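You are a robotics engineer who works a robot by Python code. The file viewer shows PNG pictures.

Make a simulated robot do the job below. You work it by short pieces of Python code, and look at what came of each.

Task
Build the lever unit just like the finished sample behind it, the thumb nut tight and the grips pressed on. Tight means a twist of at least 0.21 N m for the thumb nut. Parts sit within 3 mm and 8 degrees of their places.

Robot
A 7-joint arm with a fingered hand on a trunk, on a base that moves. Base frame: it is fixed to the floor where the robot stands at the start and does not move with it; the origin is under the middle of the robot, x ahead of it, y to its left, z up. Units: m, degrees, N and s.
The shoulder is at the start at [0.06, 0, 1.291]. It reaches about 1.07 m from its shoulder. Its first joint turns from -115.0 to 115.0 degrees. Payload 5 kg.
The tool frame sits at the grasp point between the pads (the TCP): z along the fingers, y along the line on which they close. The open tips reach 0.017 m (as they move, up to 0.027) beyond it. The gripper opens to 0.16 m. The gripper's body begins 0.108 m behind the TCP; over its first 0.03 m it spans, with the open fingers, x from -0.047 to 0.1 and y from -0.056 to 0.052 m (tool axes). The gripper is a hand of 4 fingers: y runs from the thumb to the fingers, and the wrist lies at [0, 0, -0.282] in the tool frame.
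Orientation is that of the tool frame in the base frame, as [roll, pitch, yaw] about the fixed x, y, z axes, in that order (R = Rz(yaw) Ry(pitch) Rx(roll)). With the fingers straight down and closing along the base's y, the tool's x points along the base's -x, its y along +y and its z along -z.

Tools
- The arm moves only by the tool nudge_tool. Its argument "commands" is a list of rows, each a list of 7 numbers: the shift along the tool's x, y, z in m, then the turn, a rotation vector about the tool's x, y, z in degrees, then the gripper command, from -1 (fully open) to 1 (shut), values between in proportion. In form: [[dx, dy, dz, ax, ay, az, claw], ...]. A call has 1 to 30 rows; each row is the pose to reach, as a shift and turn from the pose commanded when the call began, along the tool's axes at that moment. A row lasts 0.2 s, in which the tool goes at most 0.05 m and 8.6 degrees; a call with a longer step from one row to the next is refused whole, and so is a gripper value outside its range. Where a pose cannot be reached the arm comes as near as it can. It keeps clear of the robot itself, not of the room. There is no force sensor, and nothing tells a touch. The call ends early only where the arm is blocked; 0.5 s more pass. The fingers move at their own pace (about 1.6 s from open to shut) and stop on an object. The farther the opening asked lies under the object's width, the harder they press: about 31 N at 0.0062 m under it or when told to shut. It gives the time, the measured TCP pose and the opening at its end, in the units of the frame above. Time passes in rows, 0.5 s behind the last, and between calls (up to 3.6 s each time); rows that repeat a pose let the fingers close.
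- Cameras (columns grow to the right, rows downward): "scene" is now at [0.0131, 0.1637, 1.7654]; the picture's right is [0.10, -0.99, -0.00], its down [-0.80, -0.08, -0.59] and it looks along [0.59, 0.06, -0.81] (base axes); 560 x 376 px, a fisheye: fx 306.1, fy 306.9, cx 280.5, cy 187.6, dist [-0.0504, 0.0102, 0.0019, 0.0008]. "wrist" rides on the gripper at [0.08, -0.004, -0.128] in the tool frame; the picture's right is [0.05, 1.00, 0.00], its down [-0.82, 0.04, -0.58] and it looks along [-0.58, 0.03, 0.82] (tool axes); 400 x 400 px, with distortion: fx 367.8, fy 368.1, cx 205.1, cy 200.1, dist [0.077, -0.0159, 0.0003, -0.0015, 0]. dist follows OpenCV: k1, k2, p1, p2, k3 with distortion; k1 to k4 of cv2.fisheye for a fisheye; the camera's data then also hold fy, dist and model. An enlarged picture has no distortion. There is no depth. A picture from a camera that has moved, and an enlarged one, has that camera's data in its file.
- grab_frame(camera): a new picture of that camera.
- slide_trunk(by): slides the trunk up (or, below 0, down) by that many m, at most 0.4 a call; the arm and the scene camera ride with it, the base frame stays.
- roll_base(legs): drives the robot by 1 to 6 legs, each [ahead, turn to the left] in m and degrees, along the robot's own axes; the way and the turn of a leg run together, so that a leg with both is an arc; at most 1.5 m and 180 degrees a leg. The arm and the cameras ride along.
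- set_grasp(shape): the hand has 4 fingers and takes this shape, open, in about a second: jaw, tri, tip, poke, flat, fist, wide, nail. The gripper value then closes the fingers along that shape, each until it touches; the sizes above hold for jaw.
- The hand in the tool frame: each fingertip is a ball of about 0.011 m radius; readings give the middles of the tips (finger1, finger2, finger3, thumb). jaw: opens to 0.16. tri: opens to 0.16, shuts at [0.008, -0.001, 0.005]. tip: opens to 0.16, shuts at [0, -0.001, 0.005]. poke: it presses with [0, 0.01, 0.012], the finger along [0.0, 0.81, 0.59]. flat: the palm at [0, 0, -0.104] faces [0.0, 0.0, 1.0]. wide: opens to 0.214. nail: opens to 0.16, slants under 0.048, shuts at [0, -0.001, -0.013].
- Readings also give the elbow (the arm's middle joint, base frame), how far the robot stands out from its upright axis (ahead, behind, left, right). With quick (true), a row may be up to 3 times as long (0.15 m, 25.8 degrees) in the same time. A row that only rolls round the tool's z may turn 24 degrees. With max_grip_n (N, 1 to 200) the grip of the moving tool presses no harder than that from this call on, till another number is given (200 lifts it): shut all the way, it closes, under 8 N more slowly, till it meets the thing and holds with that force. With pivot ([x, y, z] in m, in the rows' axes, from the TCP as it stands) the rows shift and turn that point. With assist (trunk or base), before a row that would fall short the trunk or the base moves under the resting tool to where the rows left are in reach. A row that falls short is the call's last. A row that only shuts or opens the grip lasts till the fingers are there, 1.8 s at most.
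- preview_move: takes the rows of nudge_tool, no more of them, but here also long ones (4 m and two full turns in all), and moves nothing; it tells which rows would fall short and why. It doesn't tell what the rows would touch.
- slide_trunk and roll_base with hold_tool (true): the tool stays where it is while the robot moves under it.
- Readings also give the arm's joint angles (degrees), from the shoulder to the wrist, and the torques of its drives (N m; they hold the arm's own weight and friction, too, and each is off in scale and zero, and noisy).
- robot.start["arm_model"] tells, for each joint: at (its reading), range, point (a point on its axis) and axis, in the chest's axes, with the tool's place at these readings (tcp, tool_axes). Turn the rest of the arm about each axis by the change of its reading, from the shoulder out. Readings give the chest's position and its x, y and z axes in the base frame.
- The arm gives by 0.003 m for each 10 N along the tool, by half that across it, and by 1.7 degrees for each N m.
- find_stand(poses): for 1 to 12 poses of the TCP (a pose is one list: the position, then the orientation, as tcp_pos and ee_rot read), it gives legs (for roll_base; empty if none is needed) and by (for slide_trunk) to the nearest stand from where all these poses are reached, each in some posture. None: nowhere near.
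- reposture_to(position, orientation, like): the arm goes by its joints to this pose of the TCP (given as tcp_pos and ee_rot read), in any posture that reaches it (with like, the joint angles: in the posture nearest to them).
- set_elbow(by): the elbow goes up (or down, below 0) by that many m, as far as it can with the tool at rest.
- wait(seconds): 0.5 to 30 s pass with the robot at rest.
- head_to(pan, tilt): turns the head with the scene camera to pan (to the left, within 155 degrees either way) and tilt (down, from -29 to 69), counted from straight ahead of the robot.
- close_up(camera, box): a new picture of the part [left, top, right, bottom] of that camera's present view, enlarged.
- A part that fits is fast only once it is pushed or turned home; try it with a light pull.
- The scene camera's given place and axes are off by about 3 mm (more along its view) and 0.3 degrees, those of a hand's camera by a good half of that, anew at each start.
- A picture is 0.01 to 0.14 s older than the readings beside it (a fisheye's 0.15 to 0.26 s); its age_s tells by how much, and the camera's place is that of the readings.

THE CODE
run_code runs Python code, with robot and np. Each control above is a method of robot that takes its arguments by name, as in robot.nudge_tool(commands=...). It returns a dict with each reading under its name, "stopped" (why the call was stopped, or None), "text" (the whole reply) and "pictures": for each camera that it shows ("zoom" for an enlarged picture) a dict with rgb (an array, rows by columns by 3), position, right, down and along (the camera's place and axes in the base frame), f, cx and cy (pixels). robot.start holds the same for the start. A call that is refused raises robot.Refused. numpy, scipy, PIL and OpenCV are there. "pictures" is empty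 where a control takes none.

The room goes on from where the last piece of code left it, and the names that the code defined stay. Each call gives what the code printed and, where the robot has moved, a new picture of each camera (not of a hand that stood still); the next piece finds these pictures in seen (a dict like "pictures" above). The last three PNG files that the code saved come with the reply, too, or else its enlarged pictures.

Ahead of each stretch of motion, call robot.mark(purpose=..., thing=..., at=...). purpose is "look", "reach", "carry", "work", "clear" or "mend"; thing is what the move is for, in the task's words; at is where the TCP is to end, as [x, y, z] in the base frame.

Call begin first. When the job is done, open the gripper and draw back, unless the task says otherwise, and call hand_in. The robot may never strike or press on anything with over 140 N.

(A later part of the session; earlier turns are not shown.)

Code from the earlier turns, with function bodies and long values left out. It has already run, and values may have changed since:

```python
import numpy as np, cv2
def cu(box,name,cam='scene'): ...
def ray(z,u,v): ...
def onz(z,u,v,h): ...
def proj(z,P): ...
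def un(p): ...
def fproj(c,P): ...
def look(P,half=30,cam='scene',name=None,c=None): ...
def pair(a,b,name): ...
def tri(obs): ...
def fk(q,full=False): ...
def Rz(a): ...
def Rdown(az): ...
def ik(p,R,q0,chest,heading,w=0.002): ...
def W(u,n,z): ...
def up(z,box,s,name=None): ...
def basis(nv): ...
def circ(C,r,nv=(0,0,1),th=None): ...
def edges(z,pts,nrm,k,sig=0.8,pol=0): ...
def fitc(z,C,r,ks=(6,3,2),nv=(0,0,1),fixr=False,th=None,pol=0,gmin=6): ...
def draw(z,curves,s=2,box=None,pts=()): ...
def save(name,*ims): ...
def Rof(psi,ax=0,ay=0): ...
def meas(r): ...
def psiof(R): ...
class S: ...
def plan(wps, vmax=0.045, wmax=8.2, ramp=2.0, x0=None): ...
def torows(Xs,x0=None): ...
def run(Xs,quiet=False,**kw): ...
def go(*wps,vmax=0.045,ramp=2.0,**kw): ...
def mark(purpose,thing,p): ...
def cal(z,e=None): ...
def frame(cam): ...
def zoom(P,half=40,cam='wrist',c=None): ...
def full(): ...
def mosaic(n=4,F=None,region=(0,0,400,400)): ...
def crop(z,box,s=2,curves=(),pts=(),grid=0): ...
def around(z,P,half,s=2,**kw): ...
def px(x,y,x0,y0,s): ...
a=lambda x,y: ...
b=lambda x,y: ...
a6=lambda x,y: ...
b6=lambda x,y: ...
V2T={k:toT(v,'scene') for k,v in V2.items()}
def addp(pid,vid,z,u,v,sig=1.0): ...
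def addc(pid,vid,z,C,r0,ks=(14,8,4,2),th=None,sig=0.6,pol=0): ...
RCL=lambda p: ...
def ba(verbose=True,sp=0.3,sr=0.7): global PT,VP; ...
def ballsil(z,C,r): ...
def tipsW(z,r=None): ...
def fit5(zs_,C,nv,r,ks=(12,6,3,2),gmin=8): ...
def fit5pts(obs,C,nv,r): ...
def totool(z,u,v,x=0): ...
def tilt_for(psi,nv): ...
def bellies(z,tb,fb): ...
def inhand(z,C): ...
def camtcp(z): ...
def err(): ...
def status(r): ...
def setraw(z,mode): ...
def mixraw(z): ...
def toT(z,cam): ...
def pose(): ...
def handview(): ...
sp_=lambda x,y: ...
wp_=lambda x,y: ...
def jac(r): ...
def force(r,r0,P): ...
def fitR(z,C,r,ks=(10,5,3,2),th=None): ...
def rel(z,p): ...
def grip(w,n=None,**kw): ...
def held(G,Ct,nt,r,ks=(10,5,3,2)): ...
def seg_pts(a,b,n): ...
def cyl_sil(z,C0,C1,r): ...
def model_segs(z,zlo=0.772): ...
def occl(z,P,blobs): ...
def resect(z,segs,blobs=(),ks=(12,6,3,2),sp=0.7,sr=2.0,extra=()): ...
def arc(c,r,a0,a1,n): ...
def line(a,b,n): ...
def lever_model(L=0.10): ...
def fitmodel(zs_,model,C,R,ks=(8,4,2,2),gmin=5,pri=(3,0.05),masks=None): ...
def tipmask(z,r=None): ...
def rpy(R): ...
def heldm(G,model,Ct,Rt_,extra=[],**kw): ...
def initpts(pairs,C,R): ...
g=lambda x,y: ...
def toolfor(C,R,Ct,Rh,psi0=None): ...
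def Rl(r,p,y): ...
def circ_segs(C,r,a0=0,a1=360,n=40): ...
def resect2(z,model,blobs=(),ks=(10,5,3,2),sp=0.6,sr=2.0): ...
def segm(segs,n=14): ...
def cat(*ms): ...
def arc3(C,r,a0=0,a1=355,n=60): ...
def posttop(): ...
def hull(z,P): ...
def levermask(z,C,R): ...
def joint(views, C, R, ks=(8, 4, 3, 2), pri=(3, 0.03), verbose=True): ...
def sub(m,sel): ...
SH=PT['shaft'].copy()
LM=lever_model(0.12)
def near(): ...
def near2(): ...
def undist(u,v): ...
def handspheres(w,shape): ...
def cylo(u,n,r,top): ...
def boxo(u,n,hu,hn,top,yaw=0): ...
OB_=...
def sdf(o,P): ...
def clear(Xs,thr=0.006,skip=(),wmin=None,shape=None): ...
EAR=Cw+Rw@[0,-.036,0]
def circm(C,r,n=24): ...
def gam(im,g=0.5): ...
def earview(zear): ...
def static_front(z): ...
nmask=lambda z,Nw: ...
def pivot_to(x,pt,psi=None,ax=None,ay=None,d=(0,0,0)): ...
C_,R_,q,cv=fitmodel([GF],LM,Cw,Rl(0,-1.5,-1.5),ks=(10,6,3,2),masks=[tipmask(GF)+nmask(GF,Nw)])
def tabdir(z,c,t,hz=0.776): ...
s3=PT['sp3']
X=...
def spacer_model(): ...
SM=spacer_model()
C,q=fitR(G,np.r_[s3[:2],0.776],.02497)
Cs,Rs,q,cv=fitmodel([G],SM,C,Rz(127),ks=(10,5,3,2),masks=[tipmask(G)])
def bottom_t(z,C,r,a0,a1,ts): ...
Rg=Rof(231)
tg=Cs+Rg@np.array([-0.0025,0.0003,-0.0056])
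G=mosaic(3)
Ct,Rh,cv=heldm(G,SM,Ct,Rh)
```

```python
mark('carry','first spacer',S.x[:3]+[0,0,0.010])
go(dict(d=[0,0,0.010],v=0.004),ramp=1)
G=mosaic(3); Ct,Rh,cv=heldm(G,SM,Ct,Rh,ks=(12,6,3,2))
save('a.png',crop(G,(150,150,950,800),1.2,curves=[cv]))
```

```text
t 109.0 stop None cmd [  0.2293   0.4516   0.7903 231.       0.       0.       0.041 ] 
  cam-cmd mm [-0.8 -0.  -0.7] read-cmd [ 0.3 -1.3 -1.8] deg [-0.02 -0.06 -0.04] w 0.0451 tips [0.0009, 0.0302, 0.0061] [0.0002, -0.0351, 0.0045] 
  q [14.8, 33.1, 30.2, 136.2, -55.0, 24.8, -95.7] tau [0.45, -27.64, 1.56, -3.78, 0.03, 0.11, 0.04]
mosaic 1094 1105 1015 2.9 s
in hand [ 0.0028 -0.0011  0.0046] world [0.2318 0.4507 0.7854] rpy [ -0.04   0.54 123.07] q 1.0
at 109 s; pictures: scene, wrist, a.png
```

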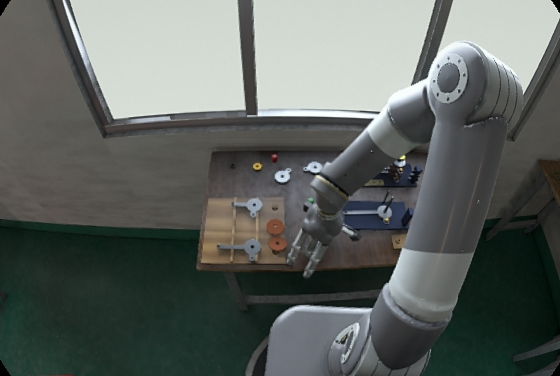

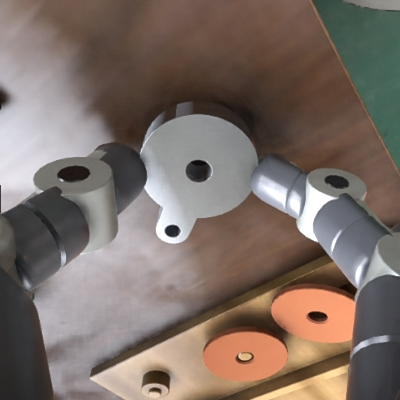

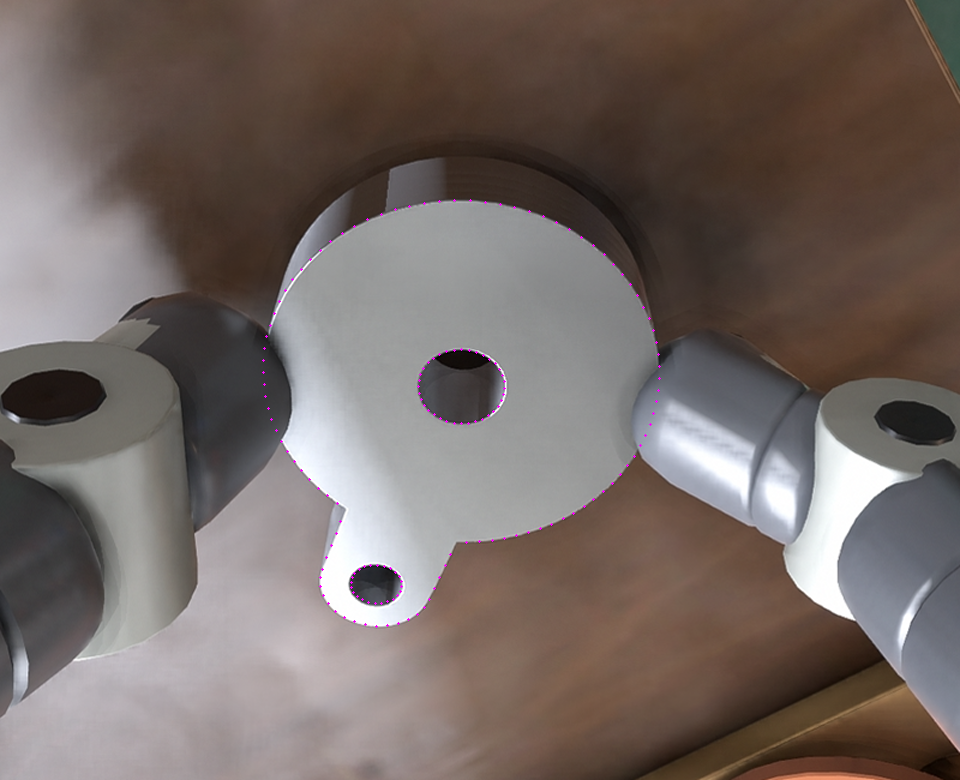

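```python
del OB_['sp3']; gd=PT['guide']
TAB=87.5
hv=toolfor([SH[0],SH[1],0.886],Rz(TAB),Ct,Rh); print(hv)
X=plan([dict(d=[0.01,0.005,0.07],r=0.05),dict(hv,p=hv['p']+[-0.07,-0.03,0.02],r=0.04),dict(hv,p=hv['p']+[0,0,0.012],r=0.008,v=0.03),dict(hv,v=0.01)])
clear(X,wmin=.045)
mark('carry','first spacer',hv['p'])
run(X)
G=mosaic(4); Ct,Rh,cv=heldm(G,SM,Ct,Rh,ks=(8,4,2))
def spmask(z,C,R):
    up=lambda P:np.vstack([C+P@R.T,C+(P-[0,0,.014])@R.T])
    return [hull(z,up(arc((0,0),.025,0,350,36)[0])),hull(z,up(np.array([[0,.008,0],[0,-.008,0],[.043,.008,0],[.043,-.008,0]])))]
Cw_,Rw_=G['tcp']+G['Rt']@Ct,G['Rt']@Rh
LW=(C_+LM[0]@R_.T,LM[1]@R_.T)
P=resect2(G,cat(posttop(),LW,segm(cyl_sil(G,np.r_[SH[:2],.785],np.r_[SH[:2],.83],.005))),tipmask(G)+spmask(G,Cw_,Rw_))
Cw_,Rw_=G['tcp']+G['Rt']@Ct,G['Rt']@Rh; print('offset',(SH-Cw_)*1e3,'tab',(gd-Cw_-Rw_@[.035,0,0])*1e3)
save('a.png',crop(G,(0,0,1430,1000),1,curves=[P,cv]))
```

```text
{'p': array([0.4563, 0.5603, 0.8906]), 'psi': np.float64(195.41477665713316), 'ax': np.float64(0.1406116884958295), 'ay': np.float64(-0.4946191513716214)}
clear: {} rows 12
t 111.7 stop None cmd [  0.4563   0.5603   0.8906 195.4148   0.1406  -0.4946   0.041 ] 
  cam-cmd mm [-0.4 -0.8 -0.4] read-cmd [-0.2 -1.1 -2.4] deg [ 0.14 -0.08  0.19] w 0.0448 tips [0.0009, 0.0302, 0.0061] [0.0002, -0.0351, 0.0045] 
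  q [42.8, 31.9, 33.6, 112.3, -38.3, 49.5, -119.2] tau [-0.08, -33.51, 2.15, -7.16, -0.01, -0.04, 0.05]
mosaic 1428 1443 1328 5.2 s
in hand [ 0.0022 -0.001   0.0053] world [0.4577 0.558  0.8851] rpy [-0.02 -0.45 87.37] q 0.98
resect [-0.94 -1.84  0.03 -9.61 -0.15 -0.39] n 200 med px 0.24 true-cmd mm [ 0.82 -0.33 -0.47]
offset [ -0.5676  -0.2174 -18.6674] tab [ -0.7267   0.0425 -38.3354]
at 112 s; pictures: scene, wrist, a.png
```

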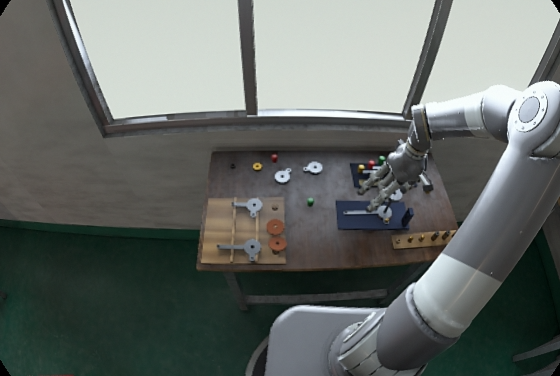

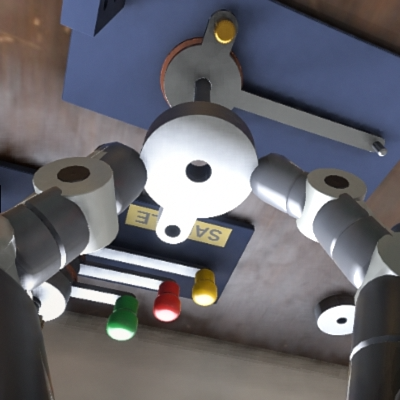

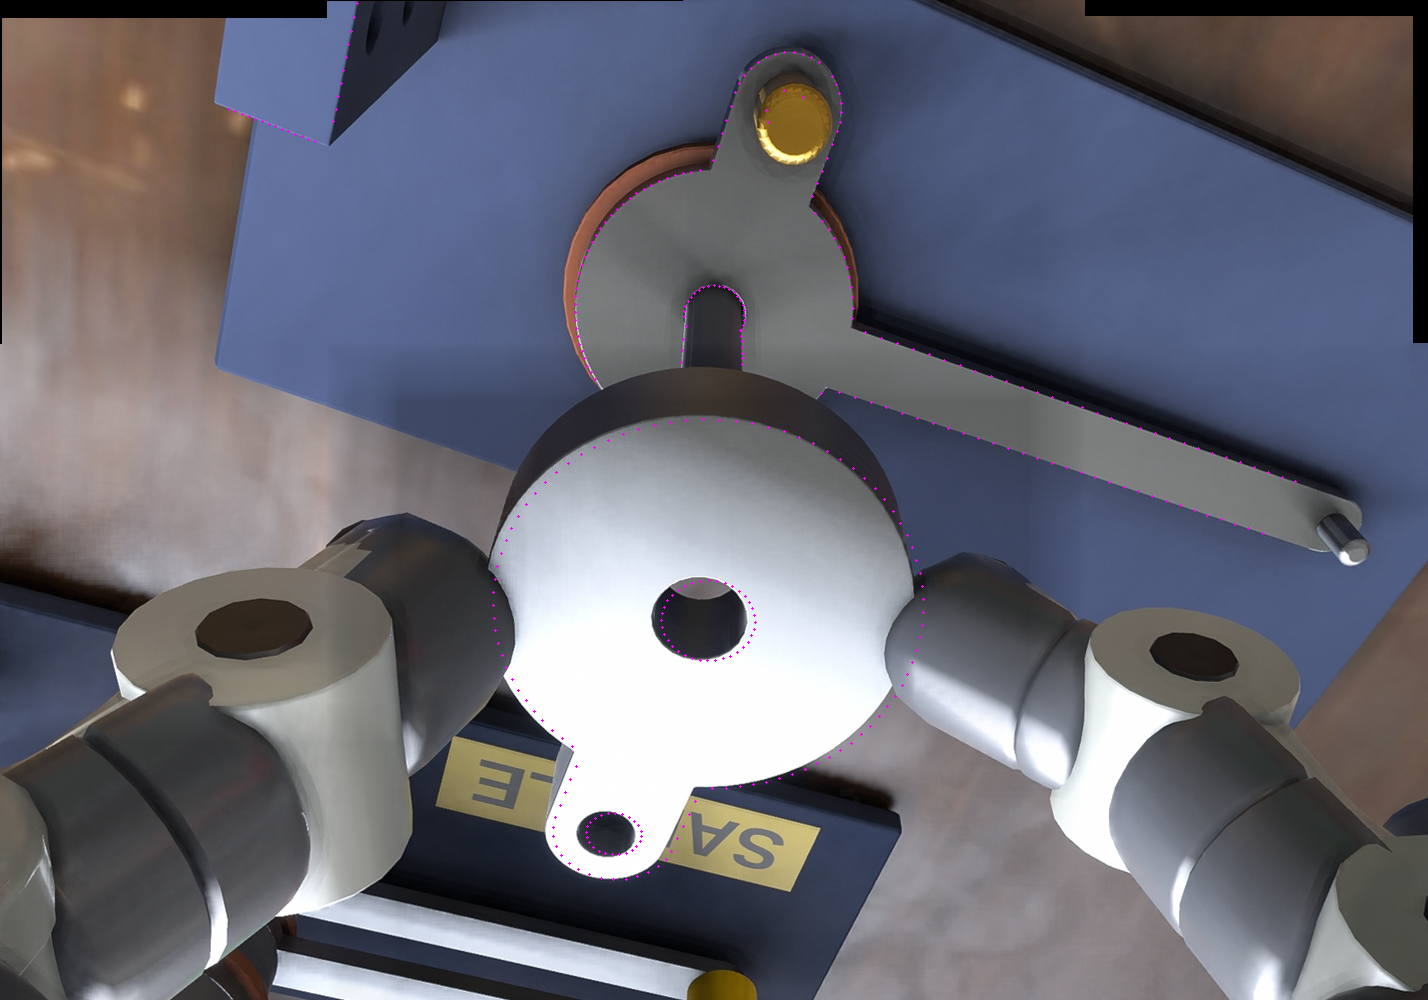

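```python
mark('carry','first spacer',[S.x[0],S.x[1],0.80])
go(dict(d=[-0.0005,-0.0002,-0.003],v=0.005,r=0.001),dict(d=[0,0,-0.0175],v=0.006))
G=mosaic(2,region=(130,110,280,270)); Ct,Rh,cv=heldm(G,SM,Ct,Rh,ks=(8,4,2))
Cw_,Rw_=G['tcp']+G['Rt']@Ct,G['Rt']@Rh
Cs_,rs,q=fitc(G,SH,.003,ks=(12,6,3)); print(Cs_,rs,q,'offset',(Cs_-Cw_)*1e3)
save('a.png',crop(G,(0,0,1430,1000),1.3,curves=[cv,circ(Cs_,rs),circ(gd,.0015)]))
```

```text
t 113.2 stop None cmd [  0.4558   0.5601   0.8701 195.4148   0.1406  -0.4946   0.041 ] 
  cam-cmd mm [ 0.7 -0.6 -1.6] read-cmd [ 0.8 -1.1 -1.6] deg [ 0.15 -0.2   0.08] w 0.0448 tips [0.0009, 0.0302, 0.0061] [0.0002, -0.0351, 0.0045] 
  q [41.7, 33.9, 32.3, 112.6, -39.3, 46.9, -117.1] tau [0.03, -33.97, 2.46, -6.1, -0.01, 0.01, 0.14]
mosaic 726 747 1607 1.2 s
in hand [ 0.0023 -0.001   0.0052] world [0.4577 0.5578 0.8641] rpy [-0.32 -0.35 87.36] q 0.97
[0.4579 0.5568 0.8661] 0.003003881360645507 0.7833333333333333 offset [ 0.1481 -1.0271  2.0221]
at 113 s; pictures: scene, wrist, a.png
```

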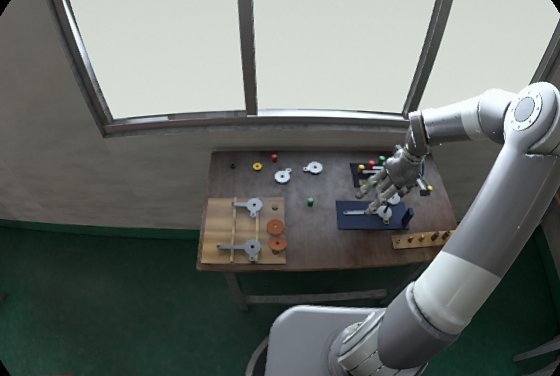

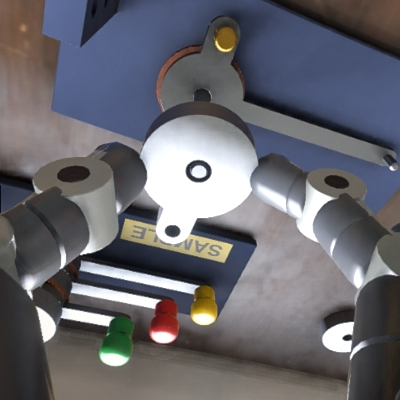

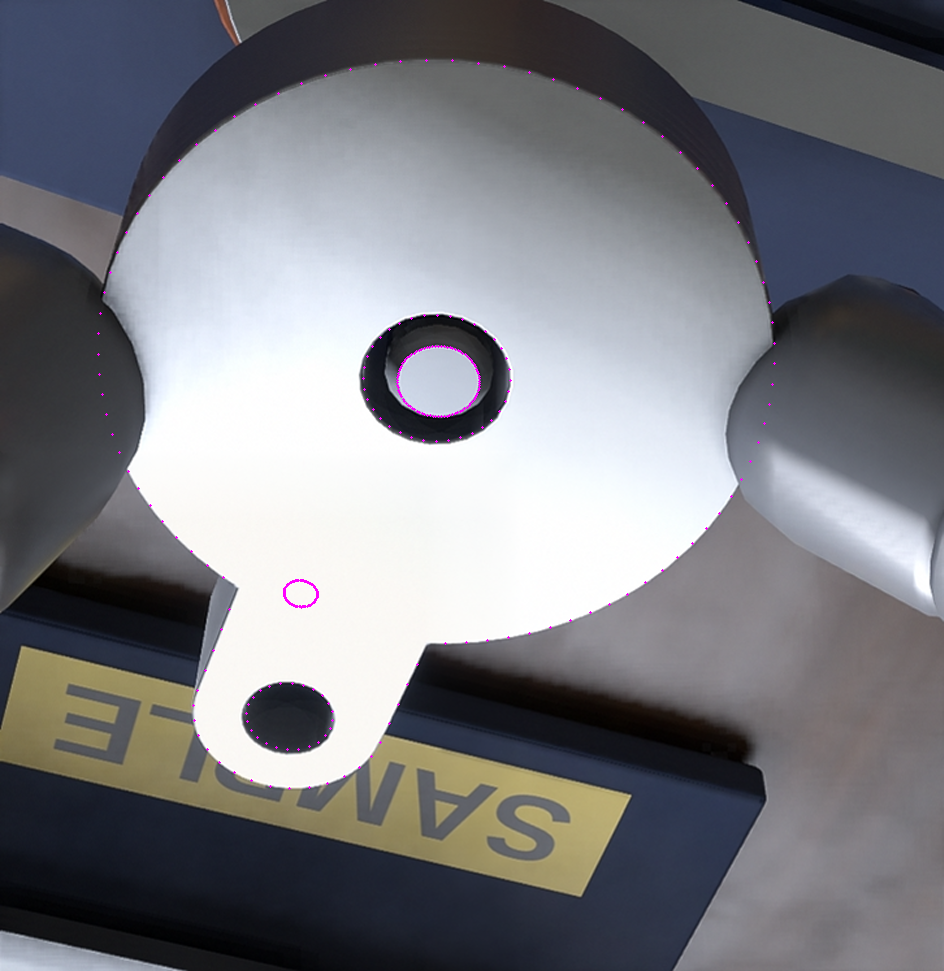

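```python
X=plan([dict(d=[0.0001,-0.0006,-0.001],v=0.003,r=0.0005),dict(d=[0,0,-0.012],v=0.004,r=0.003),dict(z=0.8025,v=0.012)])
clear(X,wmin=.045,skip=('stack',))
run(X)
G=mosaic(3); Ct,Rh,cv=heldm(G,SM,Ct,Rh,ks=(8,4,2))
save('a.png',crop(G,(0,0,1430,1100),1,curves=[cv]))
```

```text
clear: {} rows 10
t 115.5 stop None cmd [  0.4559   0.5595   0.8025 195.4148   0.1406  -0.4946   0.041 ] 
  cam-cmd mm [ 0.4 -0.5 -0.3] read-cmd [ 0.9 -0.9 -2.6] deg [ 0.05 -0.08  0.02] w 0.045 tips [0.0009, 0.0302, 0.0061] [0.0002, -0.0351, 0.0045] 
  q [37.8, 41.2, 27.3, 112.4, -42.6, 38.9, -110.5] tau [0.01, -38.18, 2.07, -6.14, -0.05, -0.07, 0.13]
mosaic 1094 1105 1015 2.6 s
in hand [ 0.0023 -0.001   0.0053] world [0.4576 0.5573 0.797 ] rpy [ 0.1  -0.5  87.45] q 0.96
at 116 s; pictures: scene, wrist, a.png
```

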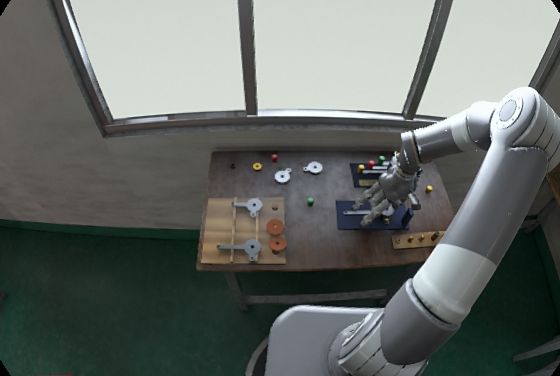

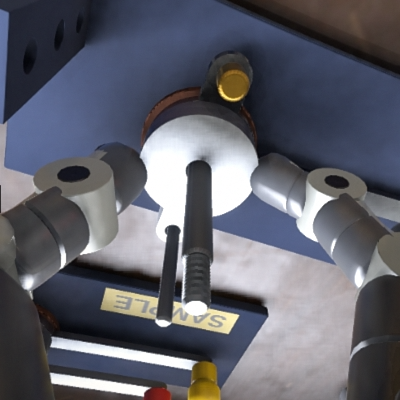

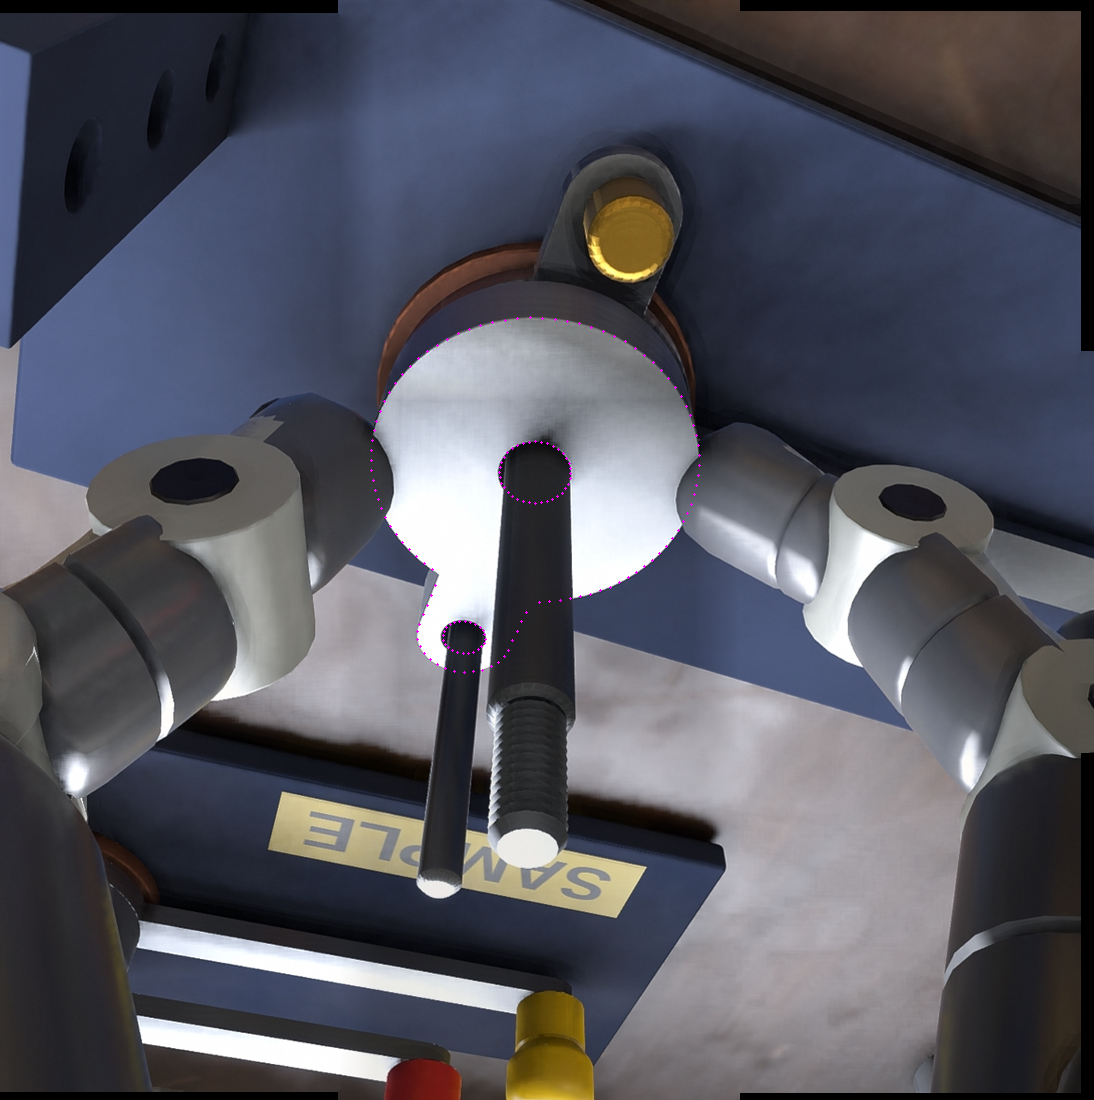

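```python
mark('clear','first spacer',[S.x[0],S.x[1],0.89])
grip(0.060,quiet=True)
zq=mosaic(3); Cq,Rq,q,cvq=fitmodel([zq],SM,[SH[0],SH[1],0.7935],Rz(TAB),ks=(10,5,3,2),masks=[tipmask(zq)]); print('spacer',Cq,rpy(Rq),q)
OB_['stack']=cylo(*SH[:2],.027,.795)
d2=PT['d2']
X=plan([dict(z=0.90,v=0.03,r=0.012),dict(p=[0.2,0.53,0.875],psi=75,ax=0,ay=0,w=0.066,r=0.06),dict(p=[d2[0],d2[1],0.82],psi=43)])
clear(X); clear(np.r_[d2[:2],0.7875,43,0,0,0.066])
mark('reach','second friction disc',[d2[0],d2[1],0.82])
run(X)
G=mosaic(4); C,q=fitR(G,np.r_[d2[:2],0.781],.02695); print(C,q,inhand(G,C))
zc=zoom([0.42,0.56,0.79],30,'scene')
save('a.png',crop(G,(0,100,1430,1000),0.8,curves=[circ(C,.027)]),draw(zc,[cvq],1.3))
```

```text
mosaic 1094 1105 1015 2.7 s
spacer [0.4582 0.5571 0.7936] [-0.33 -0.3  87.15] 0.9689922480620154
clear: {'stack': (np.float64(3.2), 't0', 0.0)} rows 24
clear: {'tray': (np.float64(1.5), 't0', 0.0), 'd2': (np.float64(4.0), 't0', 0.0), 'd3': (np.float64(5.6), 't0', 0.0), 'railR': (np.float64(4.7), 't0', 0.0)} rows 1
t 122.3 stop None cmd [ 0.1016  0.5117  0.82   43.      0.      0.      0.066 ] 
  cam-cmd mm [-0.5  0.5 -0.9] read-cmd [ 0.1 -0.4 -3.2] deg [-0.09  0.11  0.13] w 0.0649 tips [-0.0004, 0.0426, 0.0058] [-0.0001, -0.0441, 0.004] 
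  q [-26.3, 31.5, 2.8, 121.1, -11.2, 31.8, 63.9] tau [-0.84, -33.74, -0.48, -5.46, -0.04, 0.1, 0.17]
mosaic 1428 1443 1328 5.1 s
[0.1024 0.511  0.7821] 0.8916666666666666 [-0.0014  0.0002  0.0375]
at 122 s; pictures: scene, wrist, a.png
```

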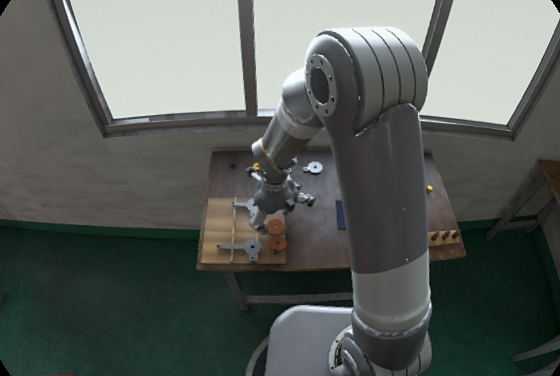

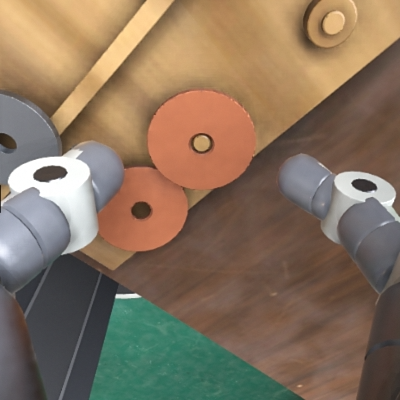

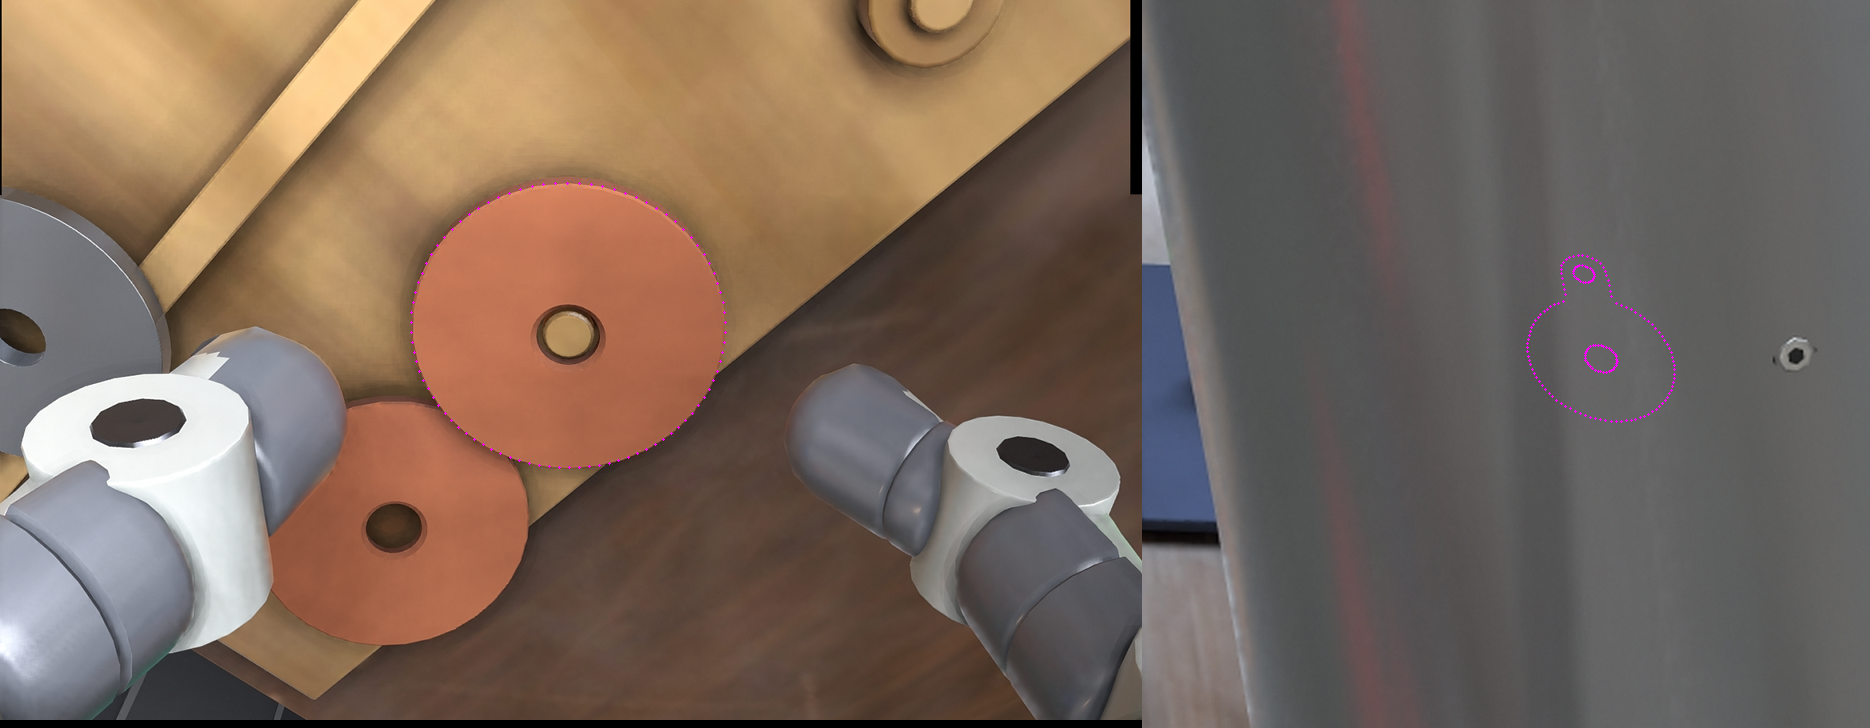

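```python
tg=C+[0,0,0.0064]
mark('reach','second friction disc',tg)
go(dict(p=rel(G,tg),v=0.014))
G=handview(); C,q=fitR(G,C,.02695); h_=inhand(G,C); print(C,q,h_)
if np.abs(h_[:2]).max()<0.0018 and 0.0052<h_[2]<0.0072:
    grip(0.047,12)
    G=handview(); Ct,nt,cv=held(G,h_,np.array([0,0,-1.]),.02695)
save('a.png',crop(G,(0,0,2000,1100),1.2,curves=[circ(C,.027)]))
```

```text
t 123.8 stop None cmd [ 0.1026  0.5107  0.7889 43.      0.      0.      0.066 ] 
  cam-cmd mm [-1.4  0.2  0.2] read-cmd [ 0.6 -0.5 -2. ] deg [-0.08  0.07 -0.03] w 0.0649 tips [-0.0004, 0.0426, 0.0058] [-0.0001, -0.0441, 0.004] 
  q [-26.6, 35.5, 2.3, 120.8, -10.3, 27.5, 65.2] tau [0.47, -33.59, -0.76, -5.7, -0.07, 0.0, 0.01]
mosaic 763 688 1124 1.1 s
[0.1021 0.5111 0.7826] 0.8333333333333334 [0.     0.0003 0.0064]
t 125.3 stop None cmd [ 0.1026  0.5107  0.7889 43.      0.      0.      0.047 ] 
  cam-cmd mm [-1.4  0.2  0.4] read-cmd [ 0.5 -0.3 -1.7] deg [-0.08  0.09 -0.02] w 0.0489 tips [-0.0001, 0.0333, 0.0062] [-0.0004, -0.0365, 0.004] 
  q [-26.6, 35.5, 2.4, 120.8, -10.3, 27.5, 65.1] tau [-0.02, -34.02, -0.13, -4.54, -0.07, -0.05, 0.02]
mosaic 763 688 1124 1.0 s
in hand [ 0.0001 -0.0008  0.0062] [-0.0026 -0.0437 -0.999 ] q 1.0 world [0.1013 0.5103 0.7829] [-0.0294 -0.031   0.9991]
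at 125 s; pictures: scene, wrist, a.png
```

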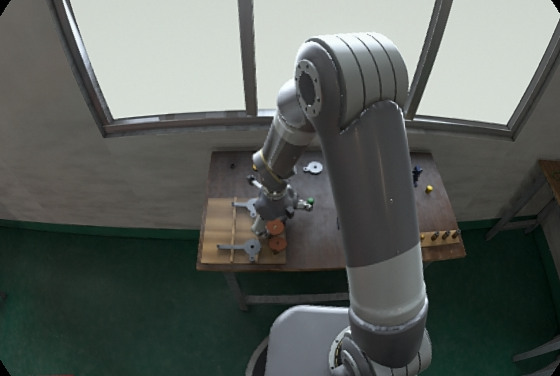

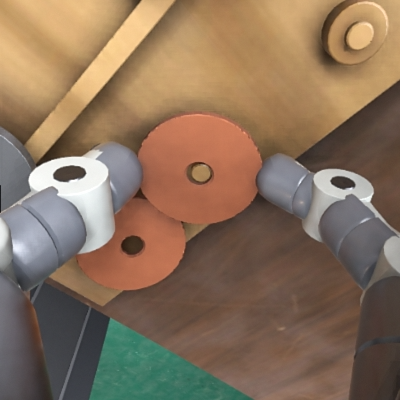

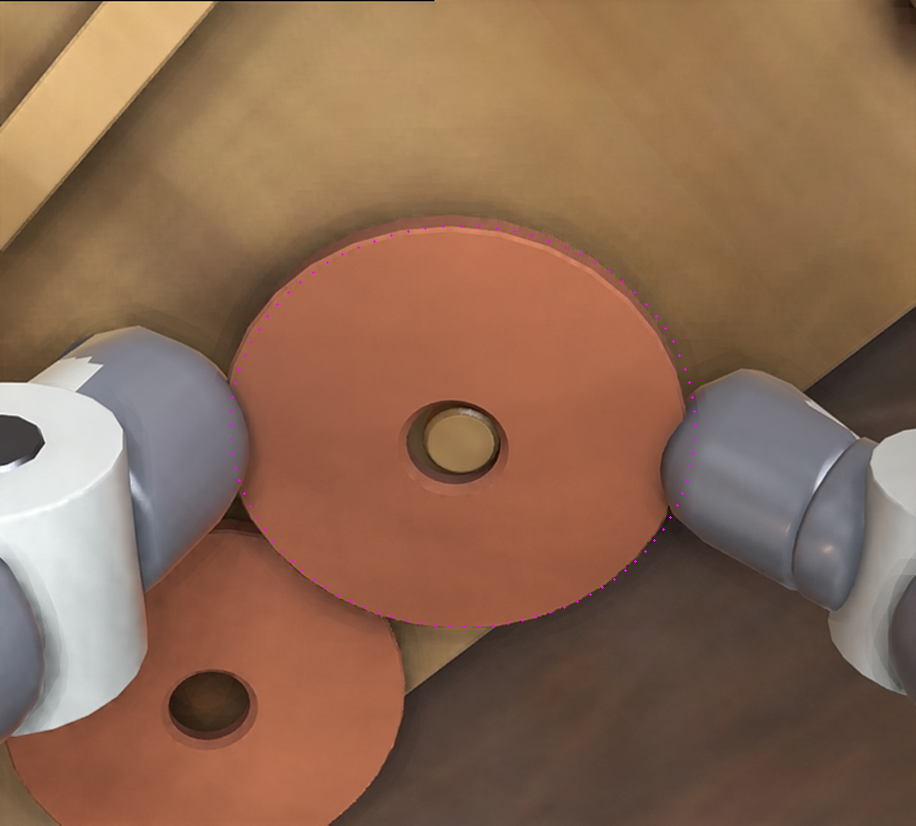

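```python
mark('carry','second friction disc',S.x[:3]+[0,0,0.012])
go(dict(d=[0,0,0.012],v=0.004),ramp=1)
G=handview(); Ct,nt,cv=held(G,Ct,nt,.02695)
save('a.png',crop(G,(0,0,2000,1100),1,curves=[cv]))
```

```text
t 126.6 stop None cmd [ 0.1026  0.5107  0.8009 43.      0.      0.      0.047 ] 
  cam-cmd mm [-0.1  0.8 -1.2] read-cmd [ 1.5 -0.1 -1.6] deg [-0.1   0.05  0.  ] w 0.0479 tips [-0.0002, 0.0341, 0.0059] [-0.0004, -0.0365, 0.004] 
  q [-26.5, 33.8, 2.4, 121.1, -10.5, 29.1, 64.5] tau [0.27, -33.25, -0.2, -6.13, -0.04, -0.02, 0.02]
mosaic 763 688 1124 1.0 s
in hand [-0.     -0.0006  0.0072] [-0.0002 -0.0372 -0.9993] q 0.99 world [0.1021 0.5107 0.7931] [-0.0267 -0.0247  0.9993]
at 127 s; pictures: scene, wrist, a.png
```

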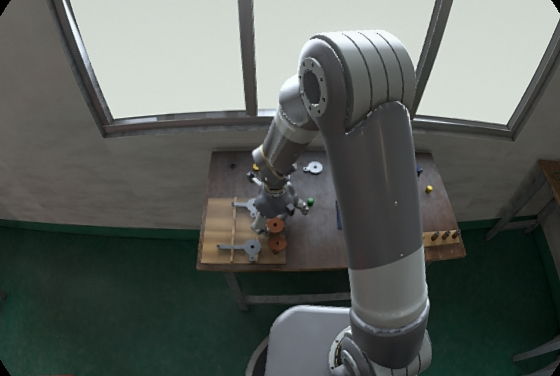

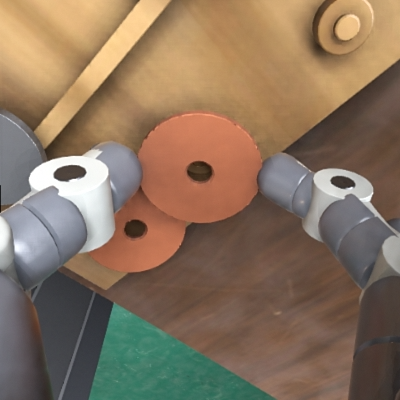

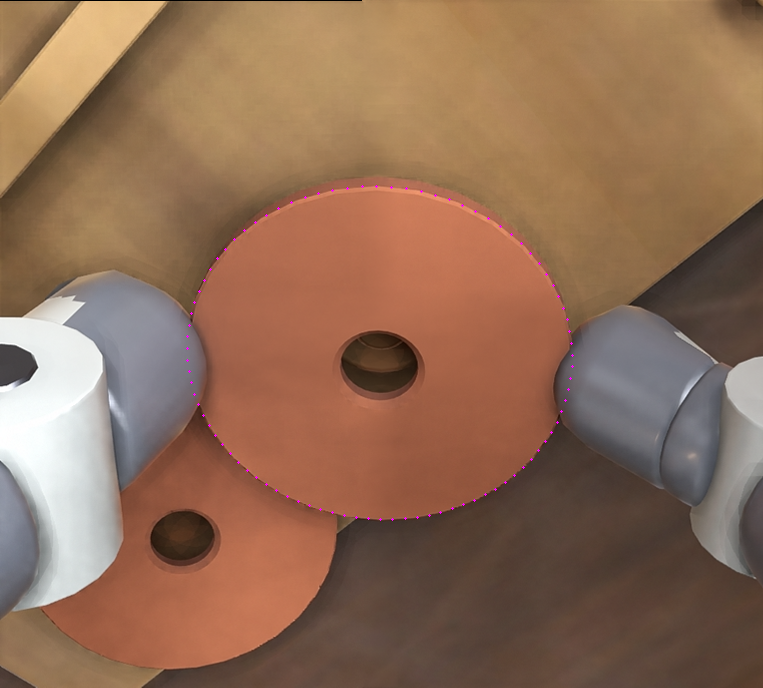

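```python
del OB_['d2']
Rg=Rof(24,1.0,0); hv=np.array([SH[0],SH[1],0.877])-Rg@Ct
mark('carry','second friction disc',hv)
X=plan([dict(d=[0.01,0,0.07],r=0.05),dict(p=[0.30,0.55,0.905],psi=30,r=0.06),dict(p=hv+[0,0,0.016],psi=24,ax=1,r=0.012),dict(p=hv,v=0.012)]); clear(X,wmin=.048)
run(X)
G=mosaic(4); Ct,nt,cv=held(G,Ct,nt,.02695)
SW=lambda C,R:(C+SM[0]@R.T,SM[1]@R.T)
def static_back(z): return cat(posttop(),circm(gd,.0015,12),segm(cyl_sil(z,np.r_[gd[:2],.825],np.r_[gd[:2],.845],.003)),segm(cyl_sil(z,np.r_[SH[:2],.825],np.r_[SH[:2],.845],.005)))
dm=lambda z,C,n_:[hull(z,np.vstack([circ(C,.027,n_),circ(C-n_*.004,.027,n_)]))]
P=resect2(G,cat(static_back(G),segm(cyl_sil(G,np.r_[SH[:2],.797],np.r_[SH[:2],.825],.005))),tipmask(G)+dm(G,G['tcp']+G['Rt']@Ct,G['Rt']@nt))
Cw_=G['tcp']+G['Rt']@Ct; print('offset',(SH-Cw_)*1e3)
save('a.png',crop(G,(300,100,1200,1000),1,curves=[P,circ(Cw_,.027,G['Rt']@nt)]))
```

```text
clear: {} rows 13
t 129.5 stop None cmd [ 0.4588  0.5583  0.8842 24.      1.      0.      0.047 ] 
  cam-cmd mm [ 0.8  0.  -0.7] read-cmd [ 0.2 -1.8 -1.5] deg [ 0.06 -0.09  0.09] w 0.0484 tips [-0.0002, 0.0341, 0.0059] [-0.0004, -0.0365, 0.004] 
  q [11.1, 28.9, -5.6, 111.4, -7.3, 47.2, 27.3] tau [-0.48, -35.74, -0.49, -7.87, 0.11, -0.08, 0.05]
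mosaic 1428 1443 1328 5.5 s
in hand [ 0.0002 -0.0004  0.0072] [ 0.0012 -0.0458 -0.9989] q 0.97 world [0.4586 0.5582 0.8767] [-0.0272 -0.011   0.9996]
resect [-0.07  1.22  0.96  0.11  0.07 -0.44] n 92 med px 0.44 true-cmd mm [ 1.02 -1.39 -0.44]
offset [ -1.1882   1.1179 -10.5122]
at 130 s; pictures: scene, wrist, a.png
```

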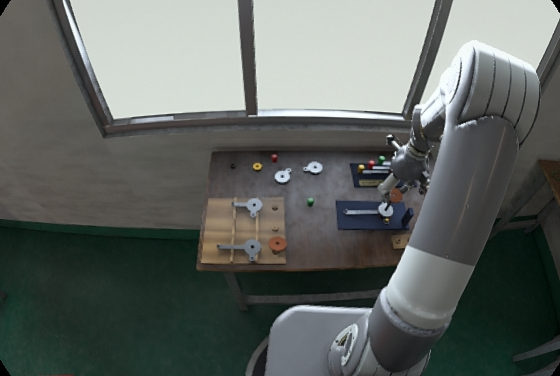

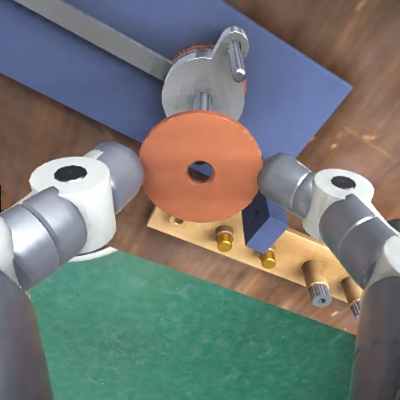

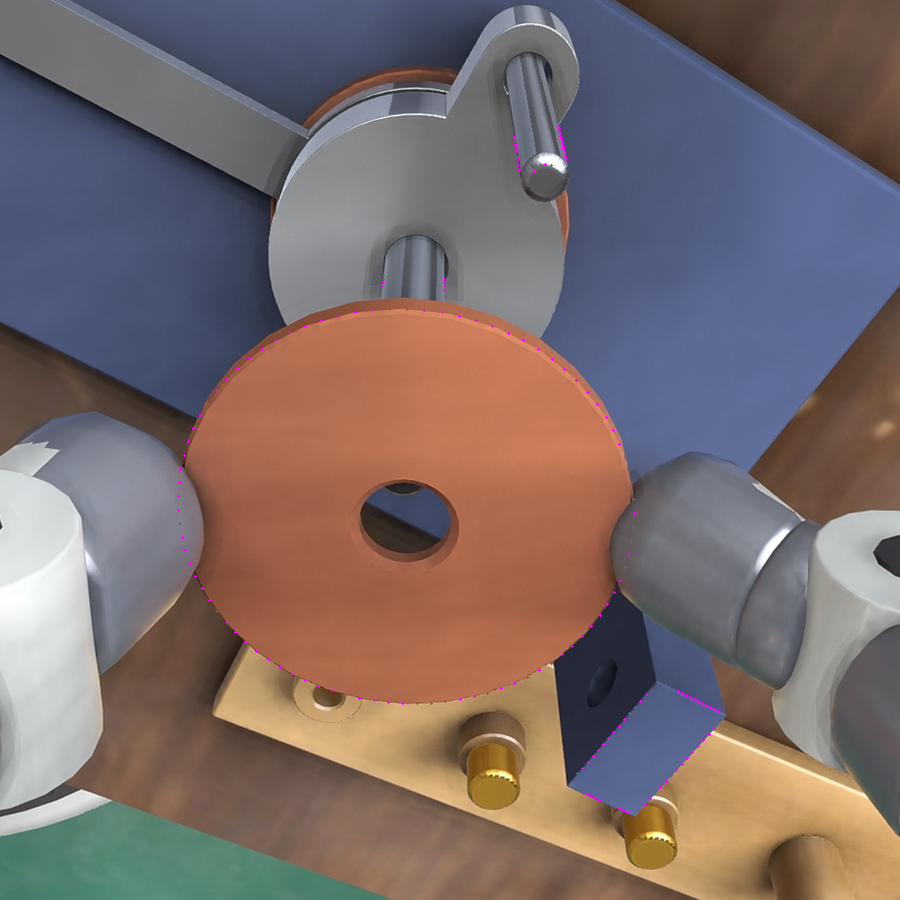

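```python
X=plan([dict(d=[-0.0009,0.0009,-0.003],v=0.005,r=0.002),dict(z=0.848,v=0.008,r=0.005),dict(z=0.8068,v=0.014)]); clear(X,wmin=.048,skip=('stack',))
run(X)
G=handview(); Ct,nt,cv=held(G,Ct,nt,.02695)
save('a.png',crop(G,(0,0,2000,1100),1,curves=[cv]))
```

```text
clear: {} rows 10
t 132.0 stop None cmd [ 0.4579  0.5592  0.8068 24.      1.      0.      0.047 ] 
  cam-cmd mm [-0.6 -0.2  0.5] read-cmd [ 0.1 -1.  -1.1] deg [ 0.08 -0.08  0.14] w 0.0484 tips [-0.0002, 0.0341, 0.0059] [-0.0004, -0.0365, 0.004] 
  q [11.7, 37.7, -4.6, 111.4, -3.1, 36.8, 29.2] tau [-0.17, -37.56, -1.06, -6.29, 0.02, -0.18, 0.15]
mosaic 763 688 1124 1.2 s
in hand [ 0.0001 -0.0004  0.0072] [ 0.0427 -0.0531 -0.9977] q 1.0 world [0.457  0.5589 0.7999] [-0.0507  0.0238  0.9984]
at 132 s; pictures: scene, wrist, a.png
```

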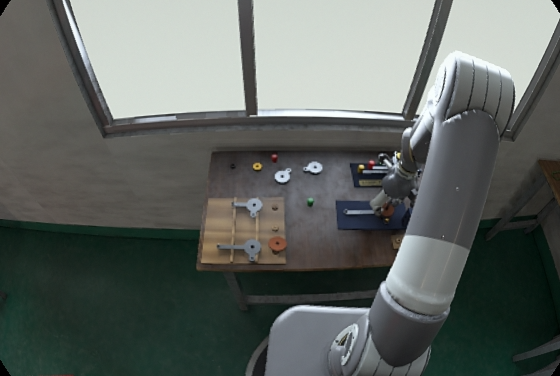

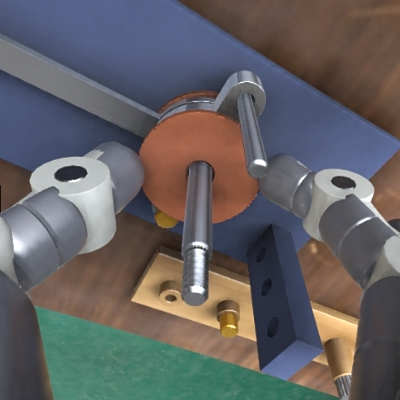

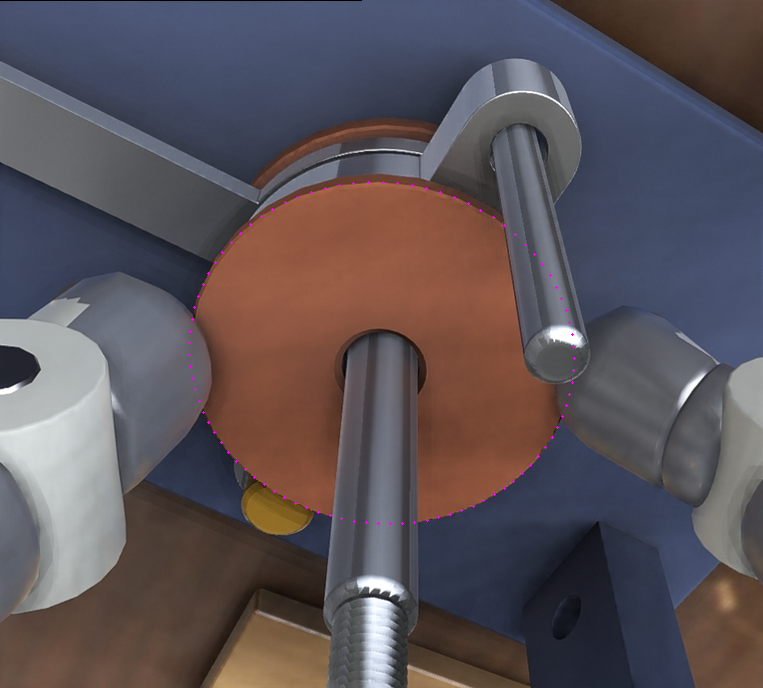

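```python
mark('clear','second friction disc',[S.x[0],S.x[1],0.895])
grip(0.062,quiet=True)
zq=handview(); Cq,nq,q=fit5([zq],[SH[0],SH[1],0.7976],[0,0,1],.02695,ks=(8,4,2)); print('disc',Cq,nq,q)
OB_['stack']=cylo(*SH[:2],.027,.798)
lm=PT['lm']; tg=lm+[-0.032,0,0.0045]
X=plan([dict(z=0.90,v=0.03,r=0.012),dict(p=[0.12,0.47,0.875],psi=75,ax=-3.5,w=0.024,r=0.07),dict(p=np.r_[tg[:2],0.815],psi=90)])
clear(X); clear(np.r_[tg,90,-3.5,0,0.024]); clear(np.r_[tg,90,-3.5,0,0.008])
mark('reach','medium lever',np.r_[tg[:2],0.815])
run(X)
LMm=lever_model(0.085)
G=mosaic(4); Cl,Rl_,q,cv=fitmodel([G],LMm,lm,Rz(0.5),ks=(14,8,4,2),masks=[tipmask(G)]); print(Cl,rpy(Rl_),q)
save('a.png',crop(G,(0,0,1430,1200),0.9,curves=[cv]))
```

```text
mosaic 763 688 1124 1.4 s
disc [0.4574 0.5588 0.7982] [-0.0015 -0.0019  1.    ] 0.967479674796748
clear: {'stack': (np.float64(5.5), 'f0', 0.0)} rows 16
clear: {'table': (np.float64(5.8), 't0', 0.0), 'tray': (np.float64(-0.2), 't0', 0.0), 'lm': (np.float64(0.7), 't0', 0.0), 'lmarm': (np.float64(3.7), 't0', 0.0), 'railL': (np.float64(5.4), 's1_0', 0.0)} rows 1
clear: {'tray': (np.float64(0.3), 't0', 0.0), 'lm': (np.float64(-3.5), 't0', 0.0), 'lmarm': (np.float64(-4.3), 't0', 0.0), 'railL': (np.float64(5.4), 's1_0', 0.0)} rows 1
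t 137.2 stop None cmd [ 0.0032  0.4424  0.815  90.     -3.5     0.      0.024 ] 
  cam-cmd mm [-0.2 -0.3 -1.3] read-cmd [ 1.  -2.5 -2.4] deg [ 0.15 -0.08  0.02] w 0.0236 tips [0.0, 0.022, 0.0062] [0.0003, -0.025, 0.005] 
  q [-37.7, 30.5, 9.0, 125.5, -24.9, 26.0, 49.2] tau [0.55, -32.86, 0.61, -5.25, 0.02, -0.18, 0.0]
mosaic 1428 1443 1328 5.1 s
[0.0363 0.4434 0.7827] [-0.46 -0.17  0.62] 0.94
at 137 s; pictures: scene, wrist, a.png
```

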